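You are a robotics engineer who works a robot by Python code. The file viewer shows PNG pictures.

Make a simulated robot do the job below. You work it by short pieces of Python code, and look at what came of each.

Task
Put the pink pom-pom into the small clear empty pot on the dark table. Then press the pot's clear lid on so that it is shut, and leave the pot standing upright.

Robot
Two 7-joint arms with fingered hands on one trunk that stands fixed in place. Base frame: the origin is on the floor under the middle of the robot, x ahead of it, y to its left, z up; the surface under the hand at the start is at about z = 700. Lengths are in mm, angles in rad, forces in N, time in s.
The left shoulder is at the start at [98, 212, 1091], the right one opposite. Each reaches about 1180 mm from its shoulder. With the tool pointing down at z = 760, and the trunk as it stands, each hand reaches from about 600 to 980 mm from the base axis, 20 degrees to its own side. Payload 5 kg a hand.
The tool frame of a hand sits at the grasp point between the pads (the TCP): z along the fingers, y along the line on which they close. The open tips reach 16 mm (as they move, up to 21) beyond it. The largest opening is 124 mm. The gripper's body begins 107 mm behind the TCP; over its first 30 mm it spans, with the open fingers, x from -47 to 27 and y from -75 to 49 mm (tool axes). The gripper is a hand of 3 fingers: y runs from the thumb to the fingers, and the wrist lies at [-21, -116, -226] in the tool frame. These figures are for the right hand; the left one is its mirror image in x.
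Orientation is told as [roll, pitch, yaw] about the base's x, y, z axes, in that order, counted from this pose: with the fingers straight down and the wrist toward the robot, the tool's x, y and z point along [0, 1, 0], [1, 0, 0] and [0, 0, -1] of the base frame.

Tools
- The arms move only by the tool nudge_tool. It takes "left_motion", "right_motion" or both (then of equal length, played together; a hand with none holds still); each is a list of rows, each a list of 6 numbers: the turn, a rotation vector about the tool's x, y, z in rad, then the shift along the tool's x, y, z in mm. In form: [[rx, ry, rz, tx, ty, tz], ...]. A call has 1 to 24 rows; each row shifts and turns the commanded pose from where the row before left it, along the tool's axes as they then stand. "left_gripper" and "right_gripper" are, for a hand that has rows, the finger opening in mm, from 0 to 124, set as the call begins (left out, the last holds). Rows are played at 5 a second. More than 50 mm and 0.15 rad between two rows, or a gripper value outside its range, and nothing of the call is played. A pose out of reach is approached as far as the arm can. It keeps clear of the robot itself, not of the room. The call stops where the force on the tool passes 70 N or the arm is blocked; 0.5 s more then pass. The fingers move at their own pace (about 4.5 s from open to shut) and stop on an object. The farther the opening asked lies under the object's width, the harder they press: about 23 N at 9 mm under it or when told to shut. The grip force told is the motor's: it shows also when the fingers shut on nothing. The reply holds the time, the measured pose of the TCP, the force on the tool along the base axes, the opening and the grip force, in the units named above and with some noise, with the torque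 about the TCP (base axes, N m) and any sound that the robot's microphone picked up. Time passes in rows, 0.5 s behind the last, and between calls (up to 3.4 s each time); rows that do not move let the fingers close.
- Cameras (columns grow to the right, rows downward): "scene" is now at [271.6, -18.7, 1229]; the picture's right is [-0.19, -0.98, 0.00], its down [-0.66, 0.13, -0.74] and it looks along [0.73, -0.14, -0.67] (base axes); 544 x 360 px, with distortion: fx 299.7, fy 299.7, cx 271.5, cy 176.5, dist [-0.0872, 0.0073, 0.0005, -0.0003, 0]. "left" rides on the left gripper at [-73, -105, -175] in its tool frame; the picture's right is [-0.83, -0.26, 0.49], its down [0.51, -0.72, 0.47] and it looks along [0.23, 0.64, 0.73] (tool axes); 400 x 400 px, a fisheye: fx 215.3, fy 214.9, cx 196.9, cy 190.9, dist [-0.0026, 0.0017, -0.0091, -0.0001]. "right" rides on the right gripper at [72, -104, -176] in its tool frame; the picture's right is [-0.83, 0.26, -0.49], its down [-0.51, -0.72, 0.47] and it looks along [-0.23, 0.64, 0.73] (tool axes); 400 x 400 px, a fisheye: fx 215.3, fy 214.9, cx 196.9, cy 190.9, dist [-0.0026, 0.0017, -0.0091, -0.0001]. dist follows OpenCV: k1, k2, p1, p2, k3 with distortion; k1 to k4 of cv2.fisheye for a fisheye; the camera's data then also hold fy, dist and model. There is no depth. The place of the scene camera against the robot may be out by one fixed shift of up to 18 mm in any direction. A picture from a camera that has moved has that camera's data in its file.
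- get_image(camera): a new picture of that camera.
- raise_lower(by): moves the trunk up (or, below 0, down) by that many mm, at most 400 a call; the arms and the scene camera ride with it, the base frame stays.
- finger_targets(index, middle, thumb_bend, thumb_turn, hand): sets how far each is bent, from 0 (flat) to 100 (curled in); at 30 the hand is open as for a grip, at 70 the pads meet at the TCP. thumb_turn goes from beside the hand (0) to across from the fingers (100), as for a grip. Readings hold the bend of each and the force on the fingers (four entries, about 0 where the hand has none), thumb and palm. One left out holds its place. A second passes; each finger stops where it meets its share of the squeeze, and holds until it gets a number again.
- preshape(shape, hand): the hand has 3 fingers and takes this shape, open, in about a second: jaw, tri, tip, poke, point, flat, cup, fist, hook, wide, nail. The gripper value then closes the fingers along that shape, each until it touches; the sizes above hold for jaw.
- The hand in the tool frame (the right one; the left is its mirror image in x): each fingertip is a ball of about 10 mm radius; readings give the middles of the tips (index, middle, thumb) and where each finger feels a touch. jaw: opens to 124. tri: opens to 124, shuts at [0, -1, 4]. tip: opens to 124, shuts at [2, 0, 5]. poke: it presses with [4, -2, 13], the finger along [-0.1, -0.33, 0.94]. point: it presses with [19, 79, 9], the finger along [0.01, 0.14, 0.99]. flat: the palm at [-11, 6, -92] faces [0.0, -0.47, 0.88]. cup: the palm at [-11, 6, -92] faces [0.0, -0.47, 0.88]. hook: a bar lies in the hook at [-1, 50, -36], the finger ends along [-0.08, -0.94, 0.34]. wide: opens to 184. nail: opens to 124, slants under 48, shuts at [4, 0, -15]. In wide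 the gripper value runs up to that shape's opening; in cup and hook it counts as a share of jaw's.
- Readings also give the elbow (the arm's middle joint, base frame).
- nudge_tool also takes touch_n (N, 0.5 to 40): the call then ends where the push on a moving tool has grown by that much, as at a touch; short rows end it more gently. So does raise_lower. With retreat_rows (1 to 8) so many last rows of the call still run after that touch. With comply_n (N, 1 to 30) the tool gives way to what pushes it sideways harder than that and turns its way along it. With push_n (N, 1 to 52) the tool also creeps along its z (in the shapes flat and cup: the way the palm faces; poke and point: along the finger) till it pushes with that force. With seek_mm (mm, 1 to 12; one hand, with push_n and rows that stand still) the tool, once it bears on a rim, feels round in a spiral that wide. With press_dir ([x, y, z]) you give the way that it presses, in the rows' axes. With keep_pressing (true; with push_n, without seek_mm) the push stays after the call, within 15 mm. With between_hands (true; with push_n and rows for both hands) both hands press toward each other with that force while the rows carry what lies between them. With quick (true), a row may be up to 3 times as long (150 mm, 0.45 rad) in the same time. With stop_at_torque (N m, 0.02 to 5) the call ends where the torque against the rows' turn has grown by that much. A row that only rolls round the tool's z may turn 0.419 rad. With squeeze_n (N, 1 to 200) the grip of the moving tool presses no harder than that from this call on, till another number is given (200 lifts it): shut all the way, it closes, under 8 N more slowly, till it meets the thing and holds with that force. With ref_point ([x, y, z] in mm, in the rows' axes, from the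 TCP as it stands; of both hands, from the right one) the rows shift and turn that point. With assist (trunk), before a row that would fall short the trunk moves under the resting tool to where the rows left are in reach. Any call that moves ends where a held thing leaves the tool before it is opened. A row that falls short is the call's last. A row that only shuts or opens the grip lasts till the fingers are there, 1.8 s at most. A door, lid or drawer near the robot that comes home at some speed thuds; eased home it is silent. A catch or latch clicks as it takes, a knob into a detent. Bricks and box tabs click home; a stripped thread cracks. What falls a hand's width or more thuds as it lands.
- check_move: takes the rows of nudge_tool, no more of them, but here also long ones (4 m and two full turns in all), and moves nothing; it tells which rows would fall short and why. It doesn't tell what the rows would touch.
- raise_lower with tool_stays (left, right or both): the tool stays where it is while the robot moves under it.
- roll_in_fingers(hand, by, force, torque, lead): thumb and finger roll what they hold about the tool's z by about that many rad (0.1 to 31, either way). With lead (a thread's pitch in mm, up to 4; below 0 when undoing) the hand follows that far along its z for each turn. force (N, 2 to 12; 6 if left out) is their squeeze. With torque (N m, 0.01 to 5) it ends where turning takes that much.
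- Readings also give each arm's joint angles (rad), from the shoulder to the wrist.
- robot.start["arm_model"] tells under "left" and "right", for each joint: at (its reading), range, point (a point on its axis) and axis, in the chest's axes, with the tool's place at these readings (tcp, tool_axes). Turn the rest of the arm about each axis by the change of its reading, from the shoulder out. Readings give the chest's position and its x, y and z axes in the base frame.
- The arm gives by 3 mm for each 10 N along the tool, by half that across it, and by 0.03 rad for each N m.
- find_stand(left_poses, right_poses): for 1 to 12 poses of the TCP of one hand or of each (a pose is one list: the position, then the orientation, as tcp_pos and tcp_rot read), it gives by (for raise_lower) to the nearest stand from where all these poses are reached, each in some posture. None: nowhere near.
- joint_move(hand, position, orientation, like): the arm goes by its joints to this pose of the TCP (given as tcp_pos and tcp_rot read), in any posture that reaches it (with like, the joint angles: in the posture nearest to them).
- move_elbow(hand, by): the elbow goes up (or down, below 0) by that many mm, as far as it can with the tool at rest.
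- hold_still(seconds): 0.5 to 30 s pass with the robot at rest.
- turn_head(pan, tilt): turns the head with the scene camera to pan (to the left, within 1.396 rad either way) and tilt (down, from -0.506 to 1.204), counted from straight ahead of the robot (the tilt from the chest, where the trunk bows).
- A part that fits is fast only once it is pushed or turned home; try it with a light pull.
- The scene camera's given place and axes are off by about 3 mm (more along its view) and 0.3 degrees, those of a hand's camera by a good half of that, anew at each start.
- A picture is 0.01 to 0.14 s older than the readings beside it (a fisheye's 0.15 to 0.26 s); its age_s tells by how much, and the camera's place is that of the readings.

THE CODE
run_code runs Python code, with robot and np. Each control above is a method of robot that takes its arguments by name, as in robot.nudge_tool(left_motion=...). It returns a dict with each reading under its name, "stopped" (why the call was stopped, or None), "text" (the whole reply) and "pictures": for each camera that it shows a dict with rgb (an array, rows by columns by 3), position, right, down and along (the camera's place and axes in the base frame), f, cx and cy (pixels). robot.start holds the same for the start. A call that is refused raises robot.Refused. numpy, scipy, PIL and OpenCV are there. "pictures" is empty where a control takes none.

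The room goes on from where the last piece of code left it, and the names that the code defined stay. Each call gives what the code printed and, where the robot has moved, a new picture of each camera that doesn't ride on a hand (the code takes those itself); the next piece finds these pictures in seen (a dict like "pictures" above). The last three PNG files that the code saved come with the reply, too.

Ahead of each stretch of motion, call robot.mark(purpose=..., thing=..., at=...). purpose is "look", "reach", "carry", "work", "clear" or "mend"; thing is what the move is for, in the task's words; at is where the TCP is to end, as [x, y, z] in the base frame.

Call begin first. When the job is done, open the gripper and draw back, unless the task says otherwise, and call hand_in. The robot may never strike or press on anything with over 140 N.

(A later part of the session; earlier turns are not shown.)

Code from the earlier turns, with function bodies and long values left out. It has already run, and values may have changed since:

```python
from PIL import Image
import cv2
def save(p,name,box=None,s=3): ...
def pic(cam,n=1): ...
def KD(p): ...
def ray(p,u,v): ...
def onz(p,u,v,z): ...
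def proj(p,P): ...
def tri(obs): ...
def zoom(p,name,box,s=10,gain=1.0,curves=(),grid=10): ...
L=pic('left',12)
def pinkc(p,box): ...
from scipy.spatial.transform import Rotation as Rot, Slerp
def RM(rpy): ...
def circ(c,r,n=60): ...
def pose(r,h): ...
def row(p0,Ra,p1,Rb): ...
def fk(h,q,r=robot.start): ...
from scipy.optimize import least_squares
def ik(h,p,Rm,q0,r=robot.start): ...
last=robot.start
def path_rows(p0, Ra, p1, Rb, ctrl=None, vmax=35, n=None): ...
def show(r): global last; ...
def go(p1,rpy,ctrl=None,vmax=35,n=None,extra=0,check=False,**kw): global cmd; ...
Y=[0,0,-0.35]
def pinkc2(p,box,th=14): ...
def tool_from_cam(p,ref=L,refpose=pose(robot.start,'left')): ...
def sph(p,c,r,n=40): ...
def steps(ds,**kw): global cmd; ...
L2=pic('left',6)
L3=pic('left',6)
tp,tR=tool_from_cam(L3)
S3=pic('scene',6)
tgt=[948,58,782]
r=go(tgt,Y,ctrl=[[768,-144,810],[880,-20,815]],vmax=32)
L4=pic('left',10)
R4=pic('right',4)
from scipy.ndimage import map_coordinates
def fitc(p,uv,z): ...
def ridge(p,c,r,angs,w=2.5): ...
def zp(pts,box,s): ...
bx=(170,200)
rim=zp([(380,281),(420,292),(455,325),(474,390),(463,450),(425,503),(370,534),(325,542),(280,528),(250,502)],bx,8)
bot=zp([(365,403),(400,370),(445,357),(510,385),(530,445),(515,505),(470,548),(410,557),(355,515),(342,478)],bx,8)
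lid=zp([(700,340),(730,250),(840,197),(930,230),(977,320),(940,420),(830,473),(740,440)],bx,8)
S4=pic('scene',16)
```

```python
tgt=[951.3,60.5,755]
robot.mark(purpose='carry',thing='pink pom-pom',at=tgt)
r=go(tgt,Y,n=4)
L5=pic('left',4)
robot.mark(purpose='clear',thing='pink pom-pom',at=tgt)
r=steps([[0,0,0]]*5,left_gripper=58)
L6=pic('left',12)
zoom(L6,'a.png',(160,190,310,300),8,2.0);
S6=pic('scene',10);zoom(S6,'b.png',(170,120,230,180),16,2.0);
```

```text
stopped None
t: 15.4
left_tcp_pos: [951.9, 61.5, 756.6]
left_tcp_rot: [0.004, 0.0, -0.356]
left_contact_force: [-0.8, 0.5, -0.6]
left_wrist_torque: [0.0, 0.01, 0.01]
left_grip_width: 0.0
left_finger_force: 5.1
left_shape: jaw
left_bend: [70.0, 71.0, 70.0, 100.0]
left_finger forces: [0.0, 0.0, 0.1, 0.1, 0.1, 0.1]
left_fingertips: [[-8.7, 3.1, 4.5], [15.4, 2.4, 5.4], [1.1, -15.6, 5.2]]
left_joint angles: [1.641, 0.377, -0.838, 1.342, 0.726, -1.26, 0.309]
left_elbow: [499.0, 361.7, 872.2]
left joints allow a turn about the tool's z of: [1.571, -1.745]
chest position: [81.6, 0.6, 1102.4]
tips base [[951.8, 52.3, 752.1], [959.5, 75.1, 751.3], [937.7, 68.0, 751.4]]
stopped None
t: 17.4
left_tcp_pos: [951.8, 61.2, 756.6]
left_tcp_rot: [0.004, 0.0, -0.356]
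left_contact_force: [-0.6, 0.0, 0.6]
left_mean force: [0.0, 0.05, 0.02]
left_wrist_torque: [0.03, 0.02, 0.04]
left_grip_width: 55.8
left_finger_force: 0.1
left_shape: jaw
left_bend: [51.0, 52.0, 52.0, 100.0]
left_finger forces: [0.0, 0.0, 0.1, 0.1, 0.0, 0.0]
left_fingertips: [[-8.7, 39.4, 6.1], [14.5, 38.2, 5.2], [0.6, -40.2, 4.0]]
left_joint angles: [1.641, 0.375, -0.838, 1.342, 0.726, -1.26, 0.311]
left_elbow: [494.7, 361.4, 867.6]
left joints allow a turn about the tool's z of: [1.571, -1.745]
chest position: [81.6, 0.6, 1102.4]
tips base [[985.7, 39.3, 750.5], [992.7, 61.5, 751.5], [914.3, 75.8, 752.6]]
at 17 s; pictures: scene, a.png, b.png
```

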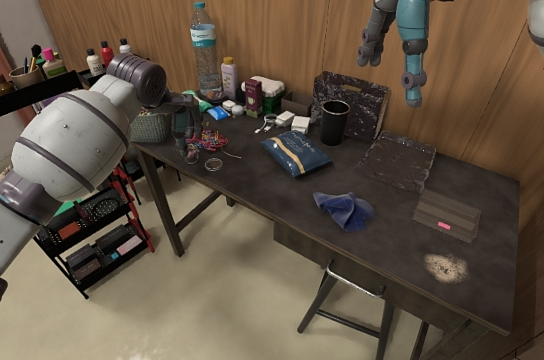

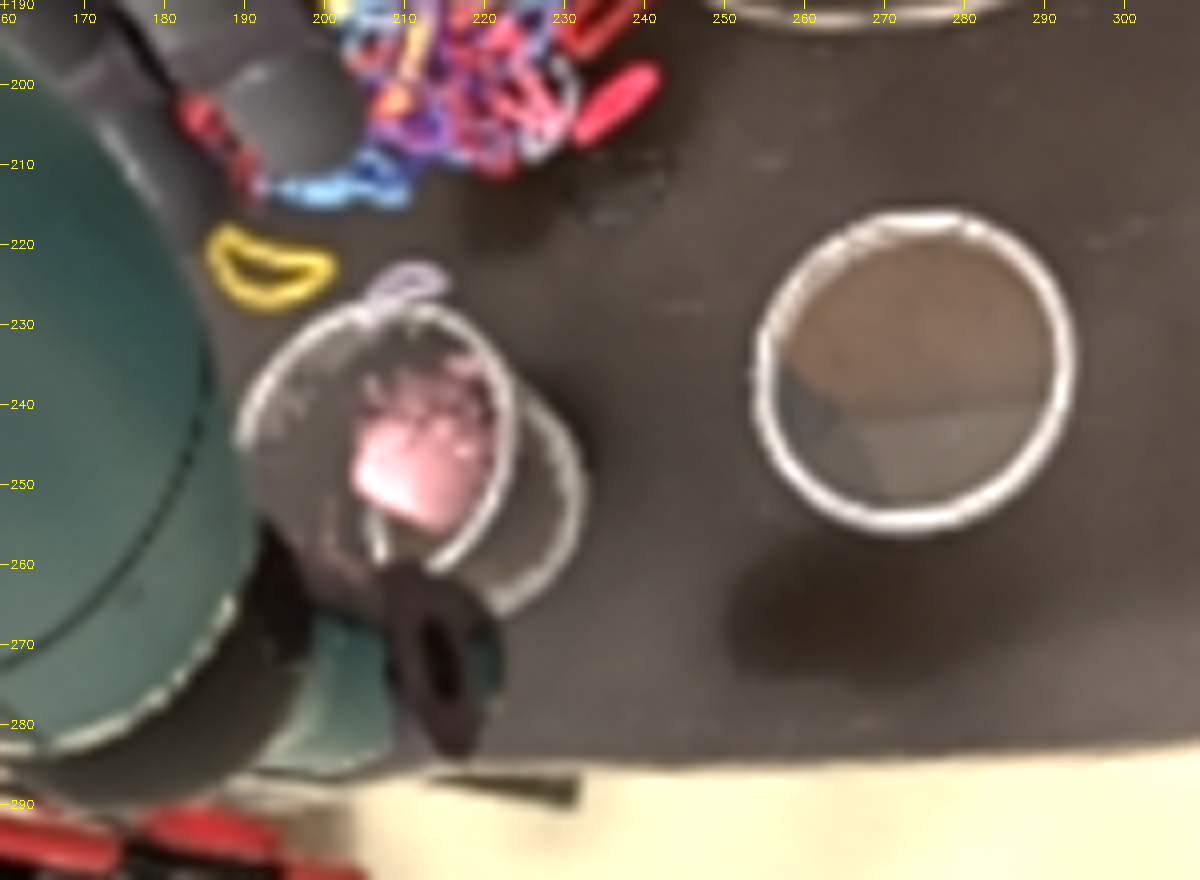

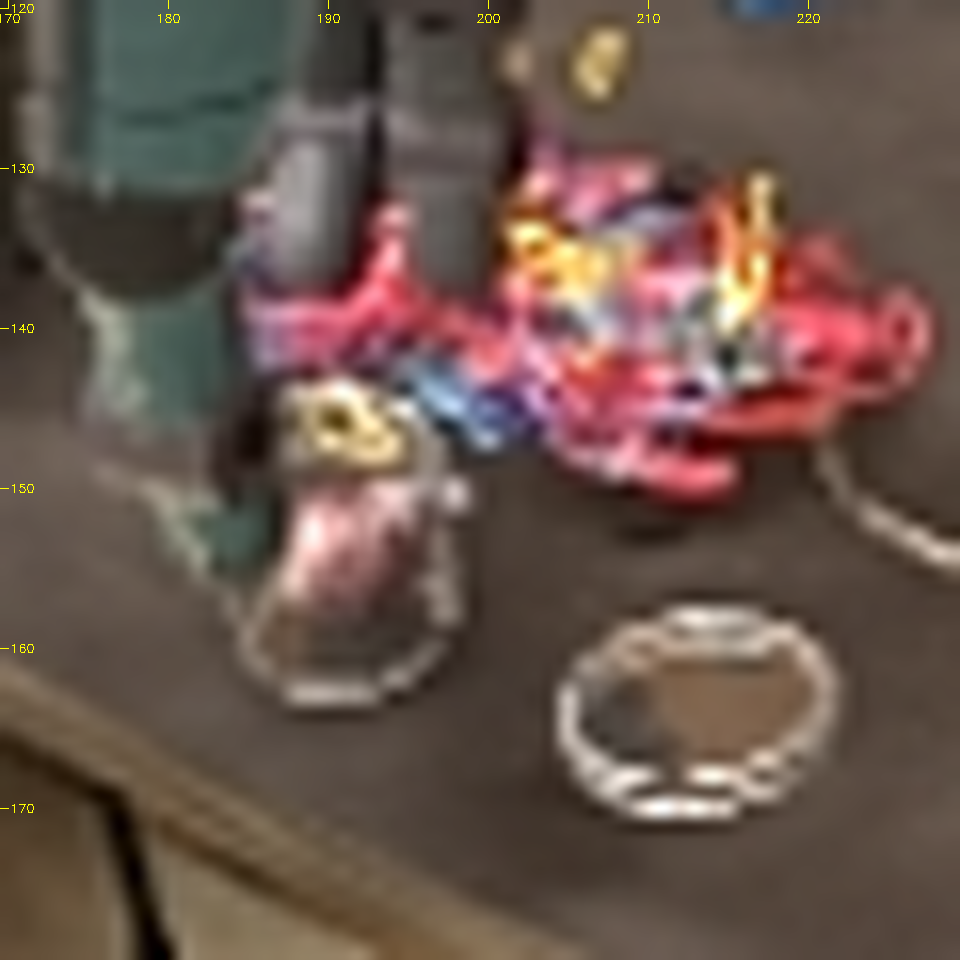

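```python
A=np.arange(0,360,6)
for nm,p in (('L4',L4),('L5',L5),('L6',L6)):
    uv=ridge(p,[912.7,6.1,703],22,A,3); print(nm,'lid',len(uv),fitc(p,uv,703))
uv=ridge(L6,[949.5,64.4,734.5],20.4,np.arange(-150,70,5),2.5)
for z in (732,734.5,737):print('rim',len(uv),z,fitc(L6,uv,z))
uv=ridge(L6,[949.5,64.4,700.5],17,np.r_[np.arange(-165,-40,5),np.arange(100,135,5)],2.0);print('bot',fitc(L6,uv,700.5))
def unwrap(p,c,r0,r1,gain=2):
    rr=np.linspace(r1,r0,160);aa=np.radians(np.linspace(-180,180,1080))
    P=np.array(c)+np.stack([np.outer(rr,np.cos(aa)),np.outer(rr,np.sin(aa)),np.zeros((160,1080))],-1)
    uv=proj(p,P.reshape(-1,3))
    return np.clip(np.stack([map_coordinates(p['rgb'][...,k],[uv[:,1],uv[:,0]],order=3).reshape(160,1080) for k in range(3)],-1)*gain,0,255).astype(np.uint8)
Image.fromarray(np.vstack([unwrap(p,[912.7,6.1,703],14,30,1.5) for p in (L,L4,L5,L6)])).save('a.png')
zoom(L6,'b.png',(248,210,300,262),20,1.5);
zoom(S6,'c.png',(198,152,228,176),30,1.6);
```

```text
L4 lid 60 (array([912.75,   5.94,  21.92]), 0.21)
L5 lid 60 (array([911.17,   7.03,  21.8 ]), 0.2)
L6 lid 60 (array([911.3 ,   6.82,  21.83]), 0.21)
rim 43 732 (array([949.63,  64.95,  19.93]), 0.49)
rim 43 734.5 (array([948.12,  64.5 ,  19.68]), 0.49)
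rim 43 737 (array([946.6 ,  64.06,  19.43]), 0.48)
bot (array([948.66,  65.1 ,  16.77]), 0.79)
at 17 s; pictures: a.png, b.png, c.png
```

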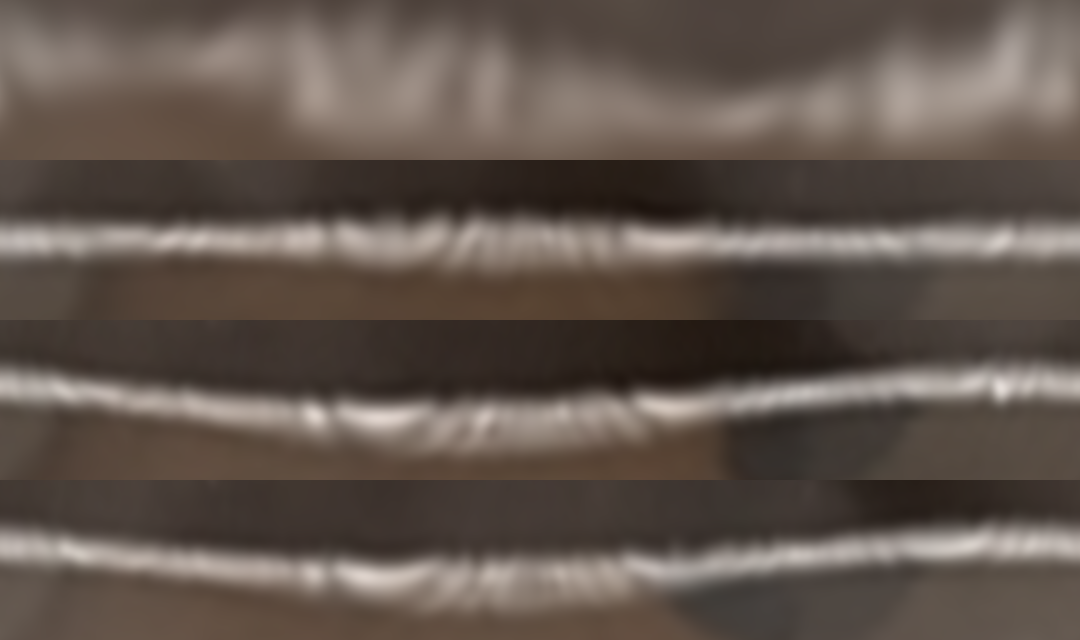

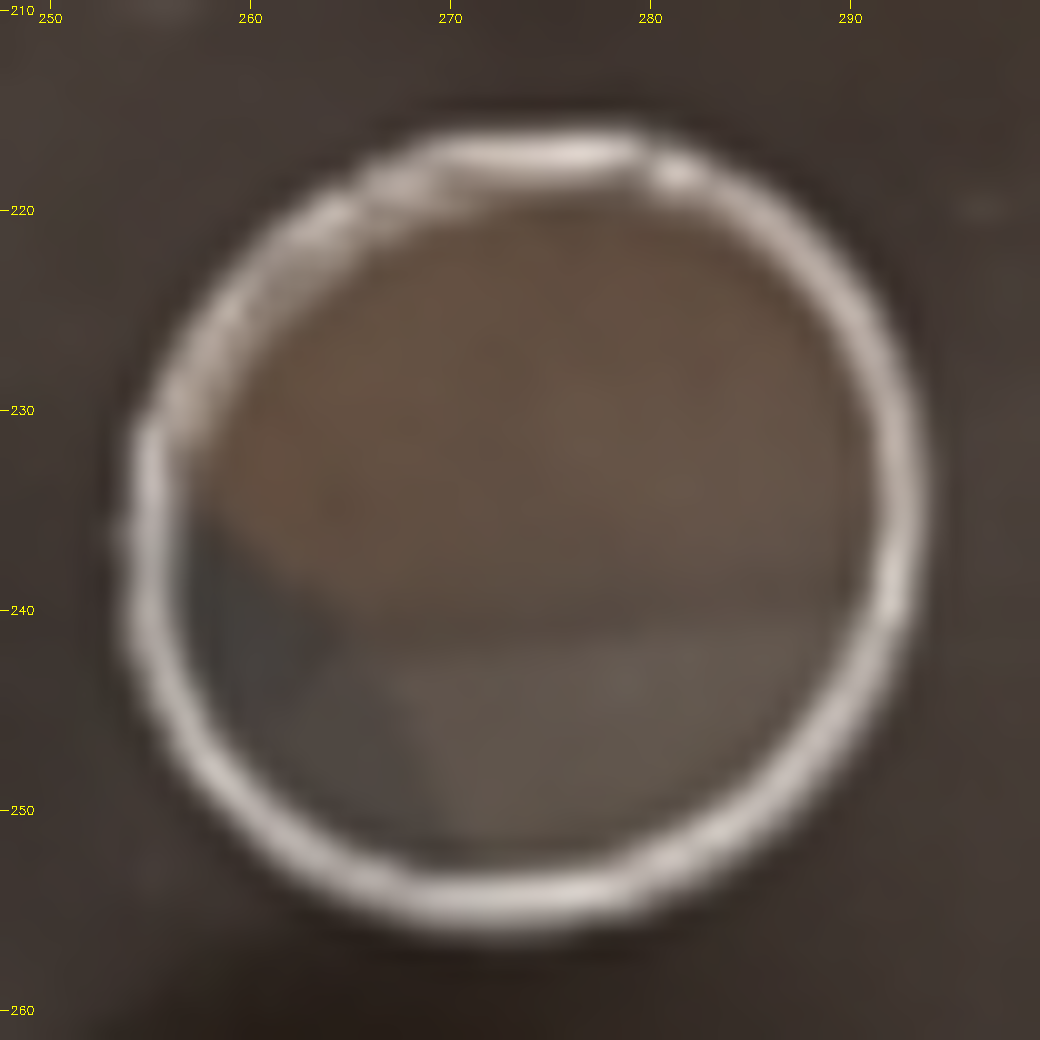

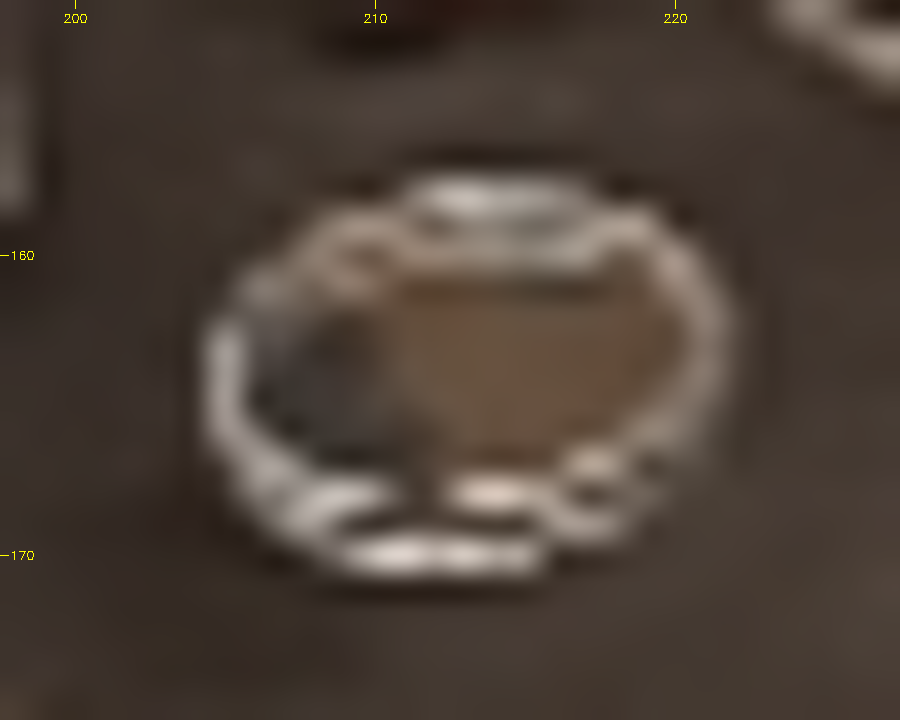

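```python
print(onz(L6,232,207,701),onz(L6,263,192.5,701))
tgt=[910,3.5,732]
robot.mark(purpose='reach',thing="pot's clear lid",at=[910,3.5,715])
r=go(tgt,Y,ctrl=[[912,6,768]],n=7)
L7=pic('left',10)
uv=ridge(L7,[911.5,6.6,703],22,np.arange(-160,60,5),3); print('lid',len(uv),fitc(L7,uv,703))
tp,tR=tool_from_cam(L7);print(tp)
zoom(L7,'a.png',(160,185,260,300),9,2.0,[(circ([911.5,6.6,703],21.9),(0,255,0))]);
```

```text
[979.16290185  13.03975758 701.        ] [959.6116343 -25.9204492 701.       ]
stopped None
t: 19.2
left_tcp_pos: [911.0, 4.0, 732.7]
left_tcp_rot: [0.004, 0.0, -0.356]
left_contact_force: [0.0, 0.2, -0.6]
left_wrist_torque: [-0.02, 0.0, -0.02]
left_grip_width: 55.8
left_finger_force: 0.0
left_shape: jaw
left_bend: [51.0, 52.0, 52.0, 100.0]
left_finger forces: [0.0, 0.0, 0.0, 0.1, 0.0, 0.0]
left_fingertips: [[-8.7, 39.4, 6.1], [14.5, 38.2, 5.2], [0.6, -40.2, 4.0]]
left_joint angles: [1.587, 0.346, -0.883, 1.442, 0.646, -1.285, 0.429]
left_elbow: [487.2, 348.4, 847.8]
left joints allow a turn about the tool's z of: [1.92, -2.443]
chest position: [81.4, -0.2, 1103.5]
tips base [[944.9, -17.9, 726.6], [951.9, 4.3, 727.6], [873.5, 18.6, 728.7]]
lid 43 (array([912.44,   5.77,  21.9 ]), 0.25)
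[912.62912957   3.94266349 731.76723997]
at 19 s; pictures: scene, a.png
```

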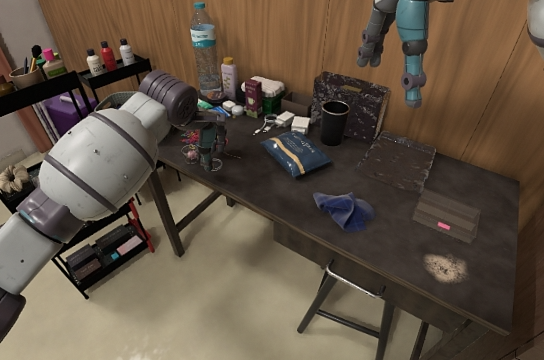

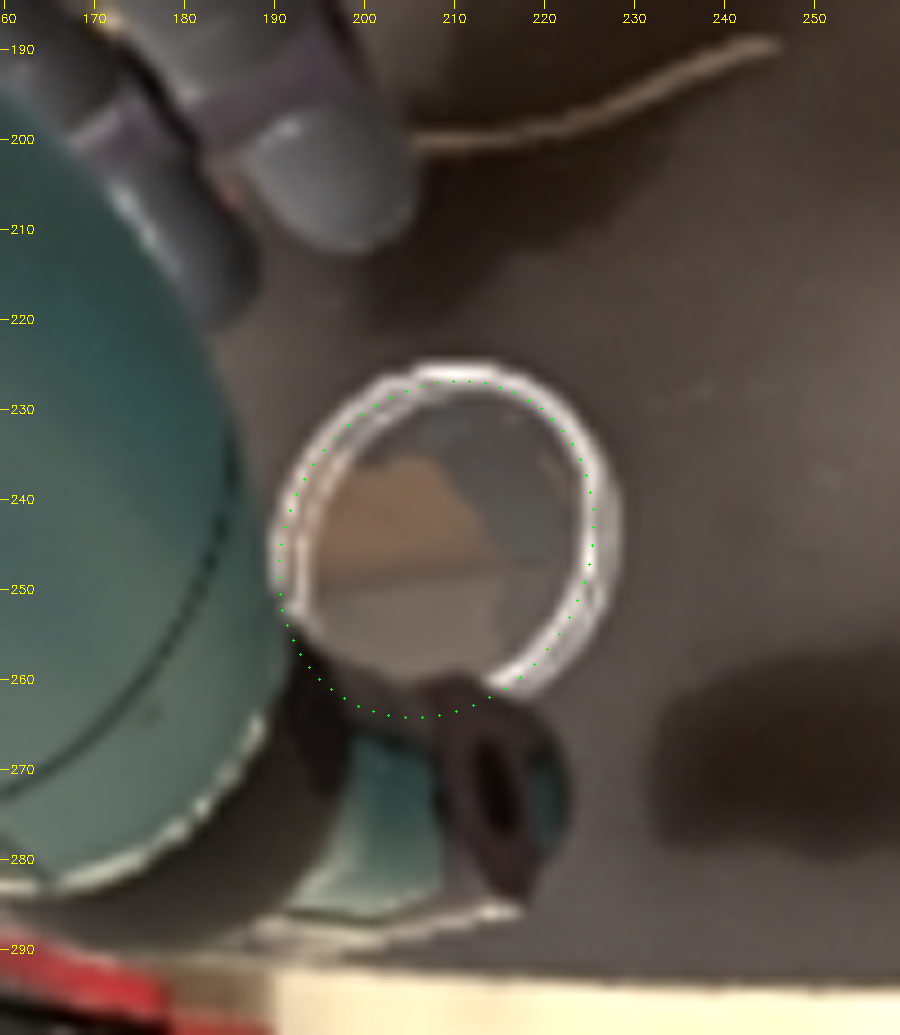

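```python
robot.mark(purpose='reach',thing="pot's clear lid",at=[910.3,3,715.5])
r=steps([[-0.4,-0.5,-5],[-0.3,-0.4,-5],[0,0,-3]]+[[0,0,-1.5]]*6,touch_n=2)
L8=pic('left',4)
r=steps([[0,0,0]]*8,left_gripper=0,squeeze_n=7,push_n=2)
L9=pic('left',10)
a=zoom(L8,None,(160,185,245,300),7,2.0);b=zoom(L9,None,(160,185,245,300),7,2.0)
Image.fromarray(np.hstack([a,b])).save('a.png')
```

```text
stopped stopped in row 8 (left hand): the force on the tool changed by as much as was asked; the commanded pose now lies on the row's line, as far along as the tool got
t: 21.2
left_tcp_pos: [909.7, 3.6, 716.2]
left_tcp_rot: [0.004, 0.0, -0.356]
left_contact_force: [0.2, 0.5, 0.0]
left_wrist_torque: [-0.01, 0.02, 0.01]
left_grip_width: 58.3
left_finger_force: 0.0
left_shape: jaw
left_bend: [51.0, 52.0, 51.0, 100.0]
left_finger forces: [0.0, 0.0, 0.1, 0.1, 0.1, 0.1]
left_fingertips: [[-9.1, 38.5, 5.4], [14.5, 38.2, 5.2], [0.6, -40.2, 4.0]]
left_joint angles: [1.569, 0.342, -0.887, 1.431, 0.634, -1.264, 0.428]
left_elbow: [484.4, 349.2, 837.8]
left joints allow a turn about the tool's z of: [1.745, -1.571]
chest position: [81.3, -0.2, 1103.4]
stopped in row 8 (left hand): the force on the tool changed by as much as was asked; the commanded pose now lies on the row's line, as far along as the tool got
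tips base [[942.6, -18.3, 710.8], [950.6, 3.9, 711.1], [872.2, 18.2, 712.2]]
stopped None
t: 24.6
left_tcp_pos: [909.1, 3.1, 717.1]
left_tcp_rot: [0.004, 0.0, -0.356]
left_contact_force: [0.5, 0.0, 2.5]
left_mean force: [0.21, -0.15, 2.73]
left_wrist_torque: [0.0, -0.01, 0.02]
left_grip_width: 33.4
left_finger_force: 5.1
left_shape: jaw
left_bend: [61.0, 61.0, 59.0, 100.0]
left_finger forces: [1.5, 1.4, 0.0, 0.0, 2.7, 0.1]
left_fingertips: [[-9.7, 24.7, 5.7], [16.6, 24.6, 4.7], [-0.2, -26.9, 3.2]]
left_touch: [[-5.1, 20.9, 9.7], [12.6, 19.7, 11.2], [0.4, -22.9, 10.9]]
left_joint angles: [1.571, 0.342, -0.885, 1.433, 0.634, -1.265, 0.428]
left_elbow: [482.3, 346.3, 839.7]
left joints allow a turn about the tool's z of: [1.745, -1.571]
chest position: [81.1, -0.2, 1103.5]
tips base [[928.9, -14.6, 711.4], [937.9, 10.1, 712.5], [883.8, 12.3, 713.9]]
at 25 s; pictures: scene, a.png
```

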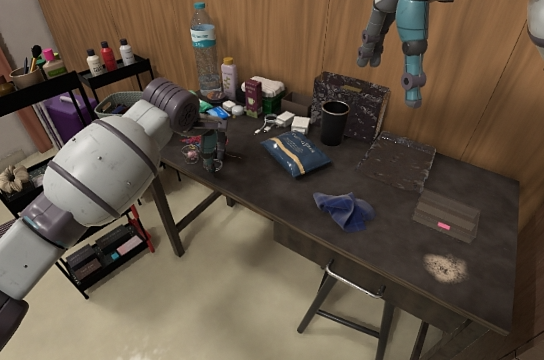

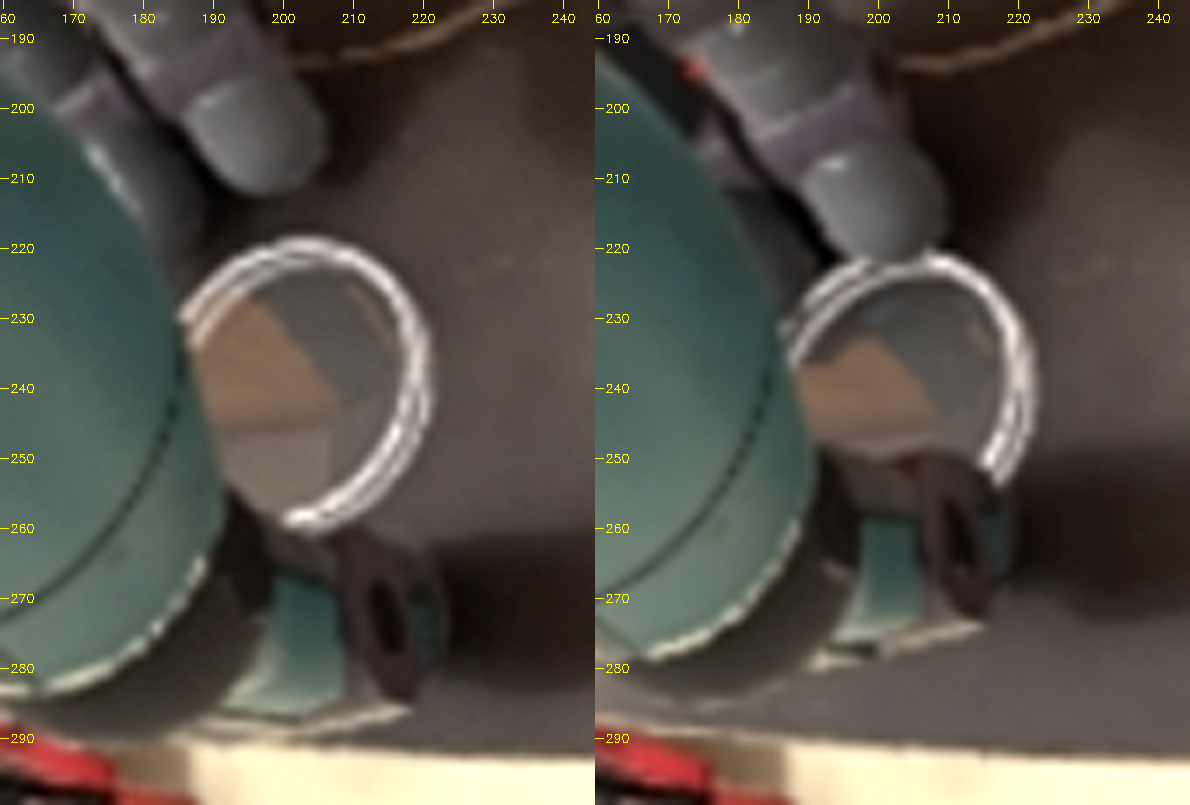

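```python
cmd=(np.array([909.0,2.6,716.0]),RM(Y))
robot.mark(purpose='carry',thing="pot's clear lid",at=[909,3,725])
r=steps([[0,0,2],[0,0,3],[0,0,4]])
L10=pic('left',10)
a=zoom(L9,None,(160,185,245,300),7,2.0);b=zoom(L10,None,(160,185,245,300),7,2.0)
Image.fromarray(np.hstack([a,b])).save('a.png')
```

```text
stopped stopped in row 3 (left hand): the held thing left the tool; the commanded pose is now the measured one
t: 25.6
left_tcp_pos: [910.7, 3.8, 726.9]
left_tcp_rot: [0.004, 0.0, -0.356]
left_contact_force: [0.3, 0.0, -0.1]
left_wrist_torque: [0.02, 0.01, -0.01]
left_grip_width: 25.1
left_finger_force: 0.1
left_shape: jaw
left_bend: [63.0, 62.0, 62.0, 100.0]
left_finger forces: [0.0, 0.0, 0.1, 0.0, 0.2, 0.0]
left_fingertips: [[-8.1, 21.5, 4.3], [16.1, 23.6, 4.8], [0.2, -23.9, 4.2]]
left_joint angles: [1.578, 0.342, -0.88, 1.438, 0.639, -1.279, 0.426]
left_elbow: [484.6, 346.6, 843.3]
left joints allow a turn about the tool's z of: [1.745, -1.571]
chest position: [81.3, -0.2, 1103.5]
stopped in row 3 (left hand): the held thing left the tool; the commanded pose is now the measured one
tips base [[928.0, -11.3, 722.6], [938.4, 10.7, 722.2], [888.4, 12.3, 722.7]]
at 26 s; pictures: scene, a.png
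```

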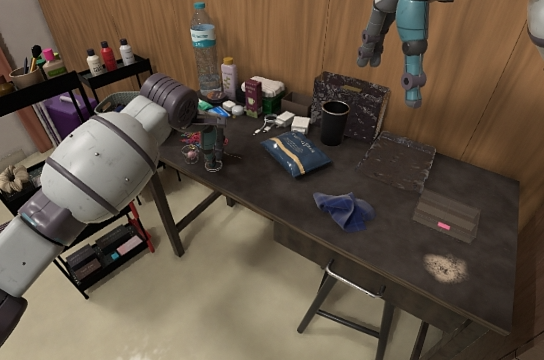

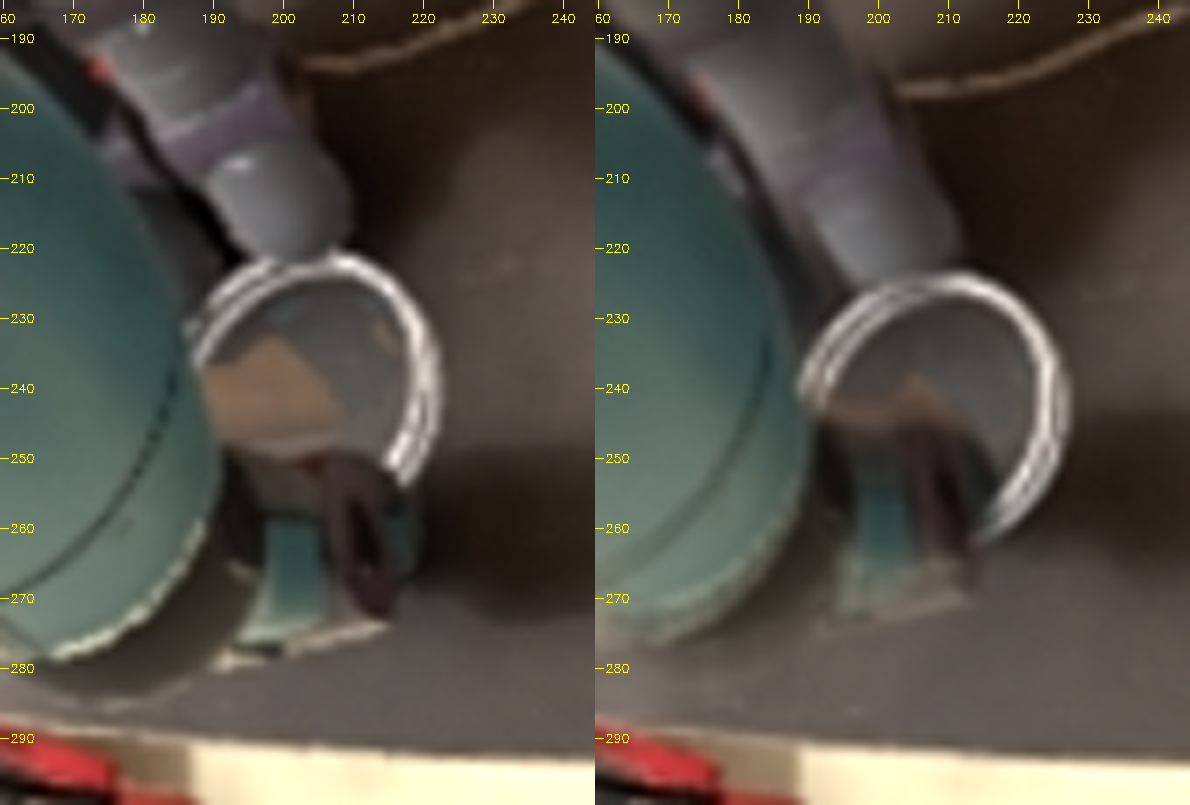

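```python
robot.mark(purpose='mend',thing="pot's clear lid",at=[910.7,3.8,727])
r=robot.preshape(shape='nail',hand='left');show(r)
cmd=(np.array([909.0,2.6,725.0]),RM(Y)); cmd=pose(r,'left')
r=steps([[0,0,0]]*2,left_gripper=54)
L11=pic('left',6);S11=pic('scene',8)
zoom(L11,'a.png',(130,150,270,310),6,2.0);zoom(S11,'b.png',(180,120,240,185),14,2.0);
```

```text
stopped None
t: 27.0
left_tcp_pos: [910.8, 3.7, 726.7]
left_tcp_rot: [0.004, 0.0, -0.356]
left_contact_force: [0.7, -0.5, 0.3]
left_wrist_torque: [0.01, 0.02, 0.02]
left_grip_width: 116.9
left_finger_force: 0.1
left_shape: nail
left_bend: [31.0, 92.0, 32.0, 99.0]
left_finger forces: [0.0, 0.1, 0.0, 0.0, 0.0, 0.0]
left_fingertips: [[-0.7, 69.1, 3.5], [13.1, -4.4, -54.6], [-0.8, -69.6, 2.9]]
left_joint angles: [1.578, 0.342, -0.88, 1.438, 0.639, -1.279, 0.426]
left_elbow: [487.1, 344.1, 843.9]
chest position: [81.4, -0.2, 1103.5]
tips base [[975.3, -21.0, 723.2], [911.2, 17.3, 781.4], [845.3, 27.2, 723.8]]
stopped None
t: 29.2
left_tcp_pos: [910.8, 3.7, 726.6]
left_tcp_rot: [0.004, 0.0, -0.356]
left_contact_force: [0.5, -0.3, 0.1]
left_mean force: [-0.1, 0.0, -0.09]
left_wrist_torque: [-0.01, 0.01, 0.0]
left_grip_width: 54.8
left_finger_force: 0.0
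left_shape: nail
left_bend: [61.0, 94.0, 43.0, 100.0]
left_finger forces: [0.1, 0.1, 0.1, 0.1, 0.0, 0.1]
left_fingertips: [[-2.2, 34.6, -9.7], [12.9, -4.6, -58.1], [-1.5, -36.3, -8.9]]
left_joint angles: [1.578, 0.342, -0.88, 1.438, 0.639, -1.278, 0.426]
left_elbow: [487.1, 344.1, 843.9]
left joints allow a turn about the tool's z of: [1.745, -1.571]
chest position: [81.4, -0.2, 1103.4]
tips base [[942.5, -10.5, 736.3], [910.9, 17.2, 784.8], [876.2, 14.9, 735.5]]
at 29 s; pictures: scene, a.png, b.png
```

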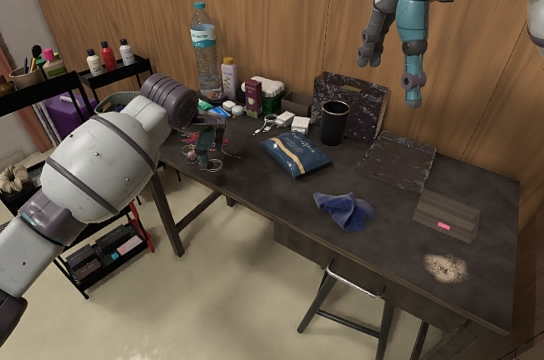

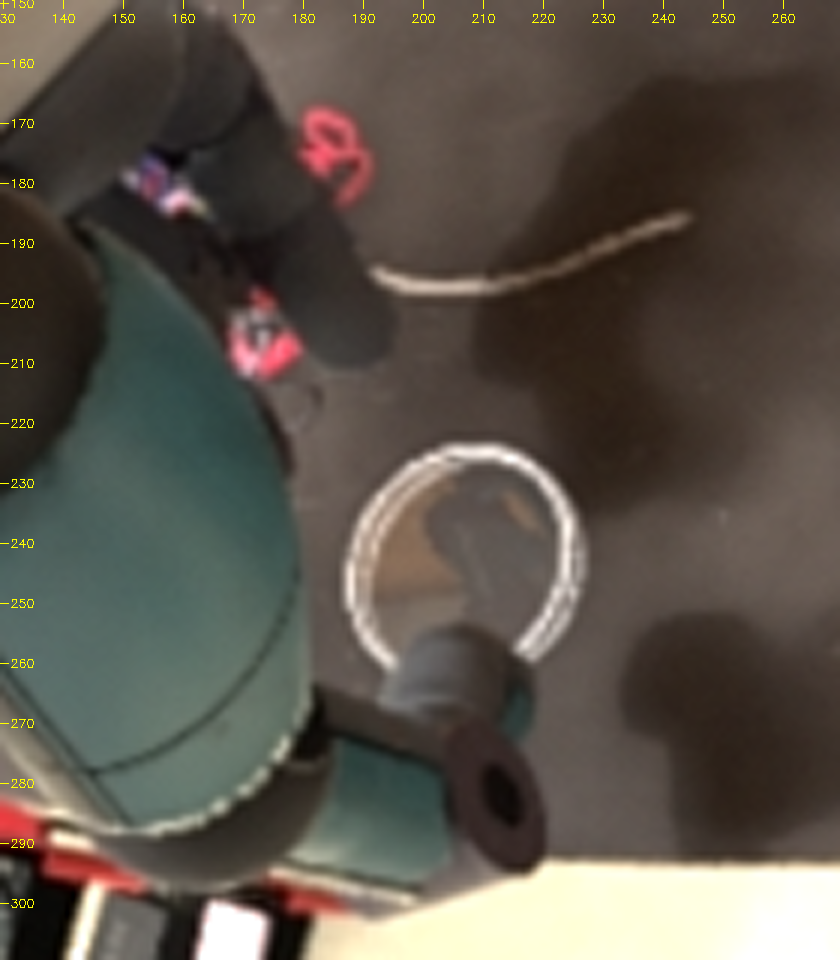

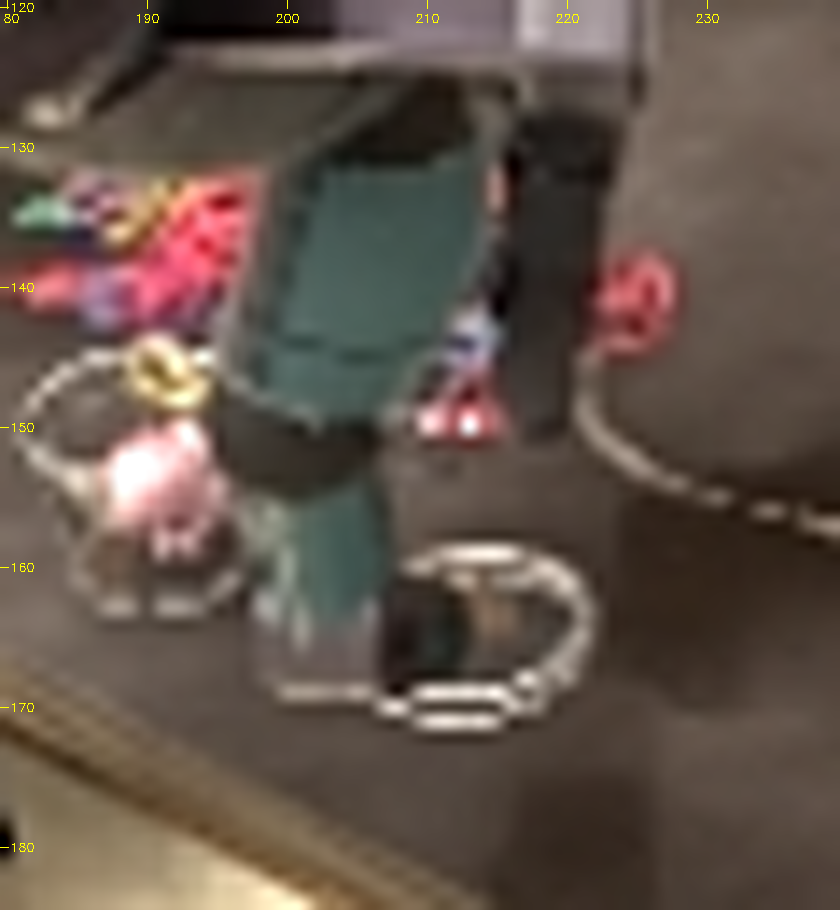

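```python
from scipy.optimize import minimize
# camera in the tool frame, averaged
CT=dict(L); 
CT.update(position=np.array([-73,-105,-175.]))
Cs=[]
for p,rp in ((L,[.001,.001,-.001]),(L2,[-.005,-.003,-.345]),(L6,[.004,0,-.356]),(L9,[.004,0,-.356]),(L11,[.004,0,-.356])):
    Cs.append(RM(rp).T@np.array([p['right'],p['down'],p['along']]).T)
Cm=Rot.from_matrix(Cs).mean().as_matrix(); CT.update(right=Cm[:,0],down=Cm[:,1],along=Cm[:,2])
offs=[RM(rp).T@(p['position']-np.array(t)) for p,rp,t in ((L,[.001,.001,-.001],[657.9,303.4,927.1]),(L2,[-.005,-.003,-.345],[768.7,-144.1,715.9]),(L6,[.004,0,-.356],[951.8,61.2,756.6]),(L9,[.004,0,-.356],[909.1,3.1,717.1]),(L11,[.004,0,-.356],[910.8,3.7,726.6]),(L7,[.004,0,-.356],[911,4,732.7]),(L4,[.004,0,-.356],[948,59.5,783.6]),(L8,[.004,0,-.356],[909.7,3.6,716.2]))]
print(np.round(offs,1),np.mean(offs,0))
def intool(p): q=dict(CT);q['rgb']=p['rgb'];return q
def rings(p,c0,angs,h0=5.,r0=21.9,up=1):
    g=p['rgb'].min(2); g=g-cv2.GaussianBlur(g,(0,0),2); a=np.radians(angs); U=np.c_[np.cos(a),np.sin(a),0*a]
    def f(x):
        s=0
        for dz,r in ((0,x[3]),(up*x[2],x[4])):
            uv=proj(p,np.array([x[0],x[1],c0[2]+dz])+r*U); s+=map_coordinates(g,[uv[:,1],uv[:,0]],order=3).mean()
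        return -s
    best=min((minimize(f,[c0[0]+dx,c0[1]+dy,h0,r0,r0],method='Powell',bounds=[(c0[0]+dx-1.5,c0[0]+dx+1.5),(c0[1]+dy-1.5,c0[1]+dy+1.5),(3.5,8),(20.5,23),(20.5,23)]) for dx in(-2,0,2) for dy in(-2,0,2)),key=lambda s:s.fun)
    return best.x.round(2),round(best.fun,1)
print('L7',rings(L7,[912,6,700.3],np.arange(-160,60,5)))
print('L11',rings(L11,[910,6,700.3],np.arange(-150,110,5)))
print('L11 tool',rings(intool(L11),[2,0,26.3],np.arange(-20,220,5),up=-1))
print('L9 tool',rings(intool(L9),[2,0,16.8],np.arange(30,220,5),up=-1))
```

```text
[[ -73.3 -105.6 -177. ]
 [ -72.1 -105.5 -175.4]
 [ -71.6 -104.6 -175.3]
 [ -72.2 -104.1 -175.9]
 [ -71.8 -105.8 -176.4]
 [ -72.9 -104.1 -176. ]
 [ -72.4 -103.  -175.1]
 [ -71.9 -104.1 -175.3]] [ -72.27602819 -104.59544993 -175.78326469]
L7 (array([912.53,   6.21,   3.5 ,  23.  ,  22.08]), np.float64(-48.6))
L11 (array([911.5 ,   7.52,   3.5 ,  22.51,  21.01]), np.float64(-50.5))
L11 tool (array([ 1.94, -0.57,  3.5 , 22.33, 20.69]), np.float64(-50.7))
L9 tool (array([ 0.29, -1.29,  4.23, 20.5 , 20.95]), np.float64(-42.0))
at 29 s; pictures: none, as the robot has not moved
```

```python
def band(p,c,r,angs,w=5.5,it=2):
    g=p['rgb'].min(2);c=np.array(c,float)
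    for _ in range(it):
        out=[];ws=[]
        for a in np.radians(angs):
            rr=np.linspace(r-w,r+w,111); P=c+np.outer(rr,[np.cos(a),np.sin(a),0]); uv=proj(p,P)
            val=map_coordinates(g,[uv[:,1],uv[:,0]],order=3); b=max(val[:8].mean(),val[-8:].mean())
            if val.max()-b<20: continue
            k=np.nonzero(val>b+0.35*(val.max()-b))[0]
            out.append((uv[k[0]]+uv[k[-1]])/2);ws.append((round(np.degrees(a)),round(float(rr[k[-1]]-rr[k[0]]),1)))
        f=fitc(p,out,c[2]);c[:2]=f[0][:2]
    return f,len(out),ws[::4]
print('L6',band(L6,[911,7,703],21.8,np.arange(0,360,5)))
print('L7',band(L7,[912,6,703],21.8,np.arange(-160,60,5)))
print('L11',band(L11,[910,6,703],21.8,np.arange(-150,110,5)))
CT['position']=np.mean(offs,0)
print('L11 tool',band(intool(L11),[2,0,23.6],21.8,np.arange(-30,220,5)))
print('L9 tool',band(intool(L9),[2,0,14],21.8,np.r_[np.arange(30,85,5),np.arange(120,220,5)]))
print('L8 tool',band(intool(L8),[2,1,13.2],21.8,np.arange(40,250,5)))
```

```text
L6 ((array([910.92,   6.91,  21.65]), 0.13), 72, [(0, 4.7), (20, 4.3), (40, 3.2), (60, 3.0), (80, 2.6), (100, 2.7), (120, 2.5), (140, 2.7), (160, 3.1), (180, 2.9), (200, 3.0), (220, 2.6), (240, 2.6), (260, 2.8), (280, 2.9), (300, 3.1), (320, 3.8), (340, 4.3)])
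L7 ((array([911.31,   5.18,  21.45]), 0.21), 44, [(-160, 5.2), (-140, 4.7), (-120, 3.4), (-100, 2.8), (-80, 2.9), (-60, 3.1), (-40, 3.3), (-20, 6.7), (0, 6.7), (20, 6.9), (40, 6.9)])
L11 ((array([908.81,   6.81,  21.79]), 0.23), 52, [(-150, 5.4), (-130, 2.7), (-110, 3.1), (-90, 2.5), (-70, 2.6), (-50, 3.4), (-30, 5.5), (-10, 6.5), (10, 7.0), (30, 6.8), (50, 5.5), (70, 4.4), (90, 3.3)])
L11 tool ((array([ 1.34, -2.07, 21.68]), 0.24), 50, [(-30, 2.9), (-10, 4.3), (10, 5.3), (30, 7.0), (50, 7.0), (70, 6.4), (90, 6.3), (110, 4.7), (130, 3.3), (150, 2.6), (170, 2.7), (190, 2.9), (210, 4.3)])
L9 tool ((array([ 0.81, -1.14, 20.56]), 0.46), 28, [(45, 3.3), (65, 5.9), (120, 3.8), (140, 2.8), (160, 2.4), (180, 2.8), (200, 4.2)])
L8 tool ((array([ 1.91,  0.19, 21.45]), 0.4), 40, [(50, 3.2), (70, 6.7), (90, 6.3), (110, 5.4), (130, 3.6), (150, 2.6), (170, 2.8), (190, 4.3), (210, 5.2), (230, 5.0)])
at 29 s; pictures: none, as the robot has not moved
```

```python
def tsteps(ds,**kw): return steps([cmd[1]@np.array(d,float) for d in ds],**kw)
robot.mark(purpose='mend',thing="pot's clear lid",at=[911,8,698])
r=tsteps([[1.3,-0.3,4],[1.8,-0.4,6],[1.2,-0.3,5],[0,0,2]],left_gripper=48.5)
L12=pic('left',8)
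z=last['left_tcp_pos'][2]-703
print('L12 tool',band(intool(L12),[-2,-1,z],21.8,np.r_[np.arange(-20,70,5),np.arange(120,220,5)]))
zoom(intool(L12),'a.png',(150,180,250,300),8,2.0,[(sph(CT,np.array(t),9),(0,255,255)) for t in last['left_fingertips']]);
```

```text
stopped None
t: 30.5
left_tcp_pos: [910.5, 8.2, 708.3]
left_tcp_rot: [0.004, 0.0, -0.356]
left_contact_force: [-0.7, 0.3, -1.2]
left_wrist_torque: [0.0, 0.0, 0.02]
left_grip_width: 49.1
left_finger_force: 0.0
left_shape: nail
left_bend: [63.0, 93.0, 44.0, 100.0]
left_finger forces: [0.1, 0.0, 0.0, 0.0, 0.0, 0.0]
left_fingertips: [[-3.0, 33.7, -13.8], [12.9, -4.9, -57.1], [-2.4, -35.9, -15.7]]
left_joint angles: [1.56, 0.346, -0.881, 1.426, 0.632, -1.253, 0.417]
left_elbow: [476.6, 350.1, 838.0]
left joints allow a turn about the tool's z of: [1.745, -1.571]
chest position: [81.4, -0.2, 1103.4]
tips base [[941.0, -6.4, 722.1], [910.3, 21.8, 765.5], [876.0, 18.4, 724.0]]
L12 tool ((array([-3.75, -2.07, 21.35]), 0.39), 38, [(-20, 3.4), (0, 4.9), (20, 2.7), (40, 6.7), (60, 6.3), (130, 3.7), (150, 2.7), (170, 2.6), (190, 4.1), (210, 5.0)])
at 30 s; pictures: scene, a.png
```

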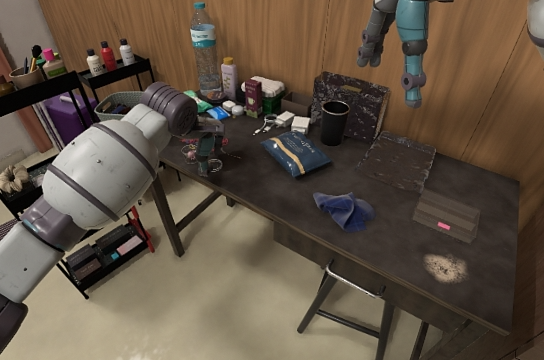

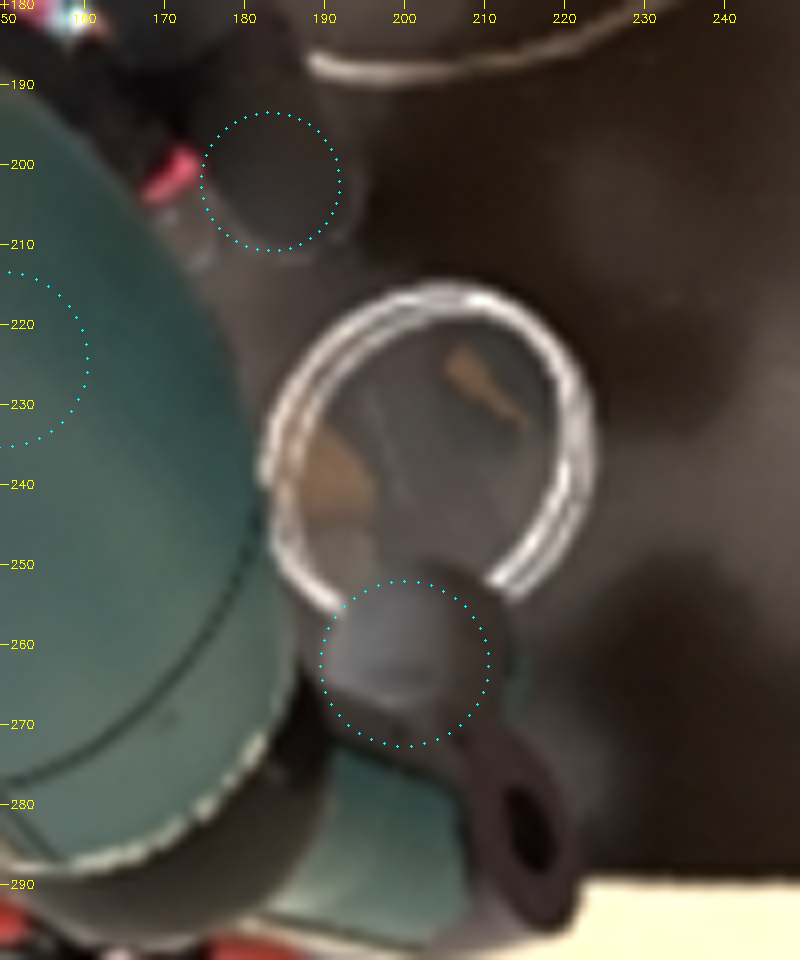

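```python
r=tsteps([[0,-0.5,4],[0,-0.3,3]]+[[0,0,1.5]]*8,touch_n=2.5)
L13=pic('left',8);S13=pic('scene',8)
z=last['left_tcp_pos'][2]-703
print('tool',band(intool(L13),[-3,-1,z],21.8,np.r_[np.arange(-20,70,5),np.arange(120,220,5)]))
zoom(intool(L13),'a.png',(150,180,250,300),8,2.2,[(sph(CT,np.array(t),9),(0,255,255)) for t in last['left_fingertips']]);zoom(S13,'b.png',(180,130,240,195),14,2.0);
```

```text
stopped stopped in row 9 (left hand): the force on the tool changed by as much as was asked; the commanded pose now lies on the row's line, as far along as the tool got
t: 32.8
left_tcp_pos: [910.6, 9.4, 697.6]
left_tcp_rot: [0.004, 0.0, -0.356]
left_contact_force: [0.0, -1.5, 0.5]
left_wrist_torque: [-0.04, 0.0, 0.0]
left_grip_width: 48.5
left_finger_force: 0.0
left_shape: nail
left_bend: [64.0, 93.0, 43.0, 100.0]
left_finger forces: [0.7, 0.0, 0.0, 0.1, 0.1, 0.1]
left_fingertips: [[-3.0, 33.7, -13.8], [12.9, -4.9, -57.1], [-2.4, -35.9, -15.7]]
left_touch: [[-8.4, 29.4, -3.9], -, -]
left_joint angles: [1.545, 0.344, -0.883, 1.417, 0.621, -1.234, 0.415]
left_elbow: [481.3, 347.4, 828.4]
left joints allow a turn about the tool's z of: [1.745, -2.443]
chest position: [81.3, -0.2, 1103.5]
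stopped in row 9 (left hand): the force on the tool changed by as much as was asked; the commanded pose now lies on the row's line, as far along as the tool got
tips base [[941.1, -5.2, 711.4], [910.4, 23.0, 754.8], [876.1, 19.6, 713.3]]
tool ((array([-3.28, -0.16, 21.31]), 0.6), 26, [(40, 3.5), (60, 7.7), (130, 3.7), (150, 2.7), (170, 2.8), (190, 3.2), (210, 4.5)])
at 33 s; pictures: scene, a.png, b.png
```

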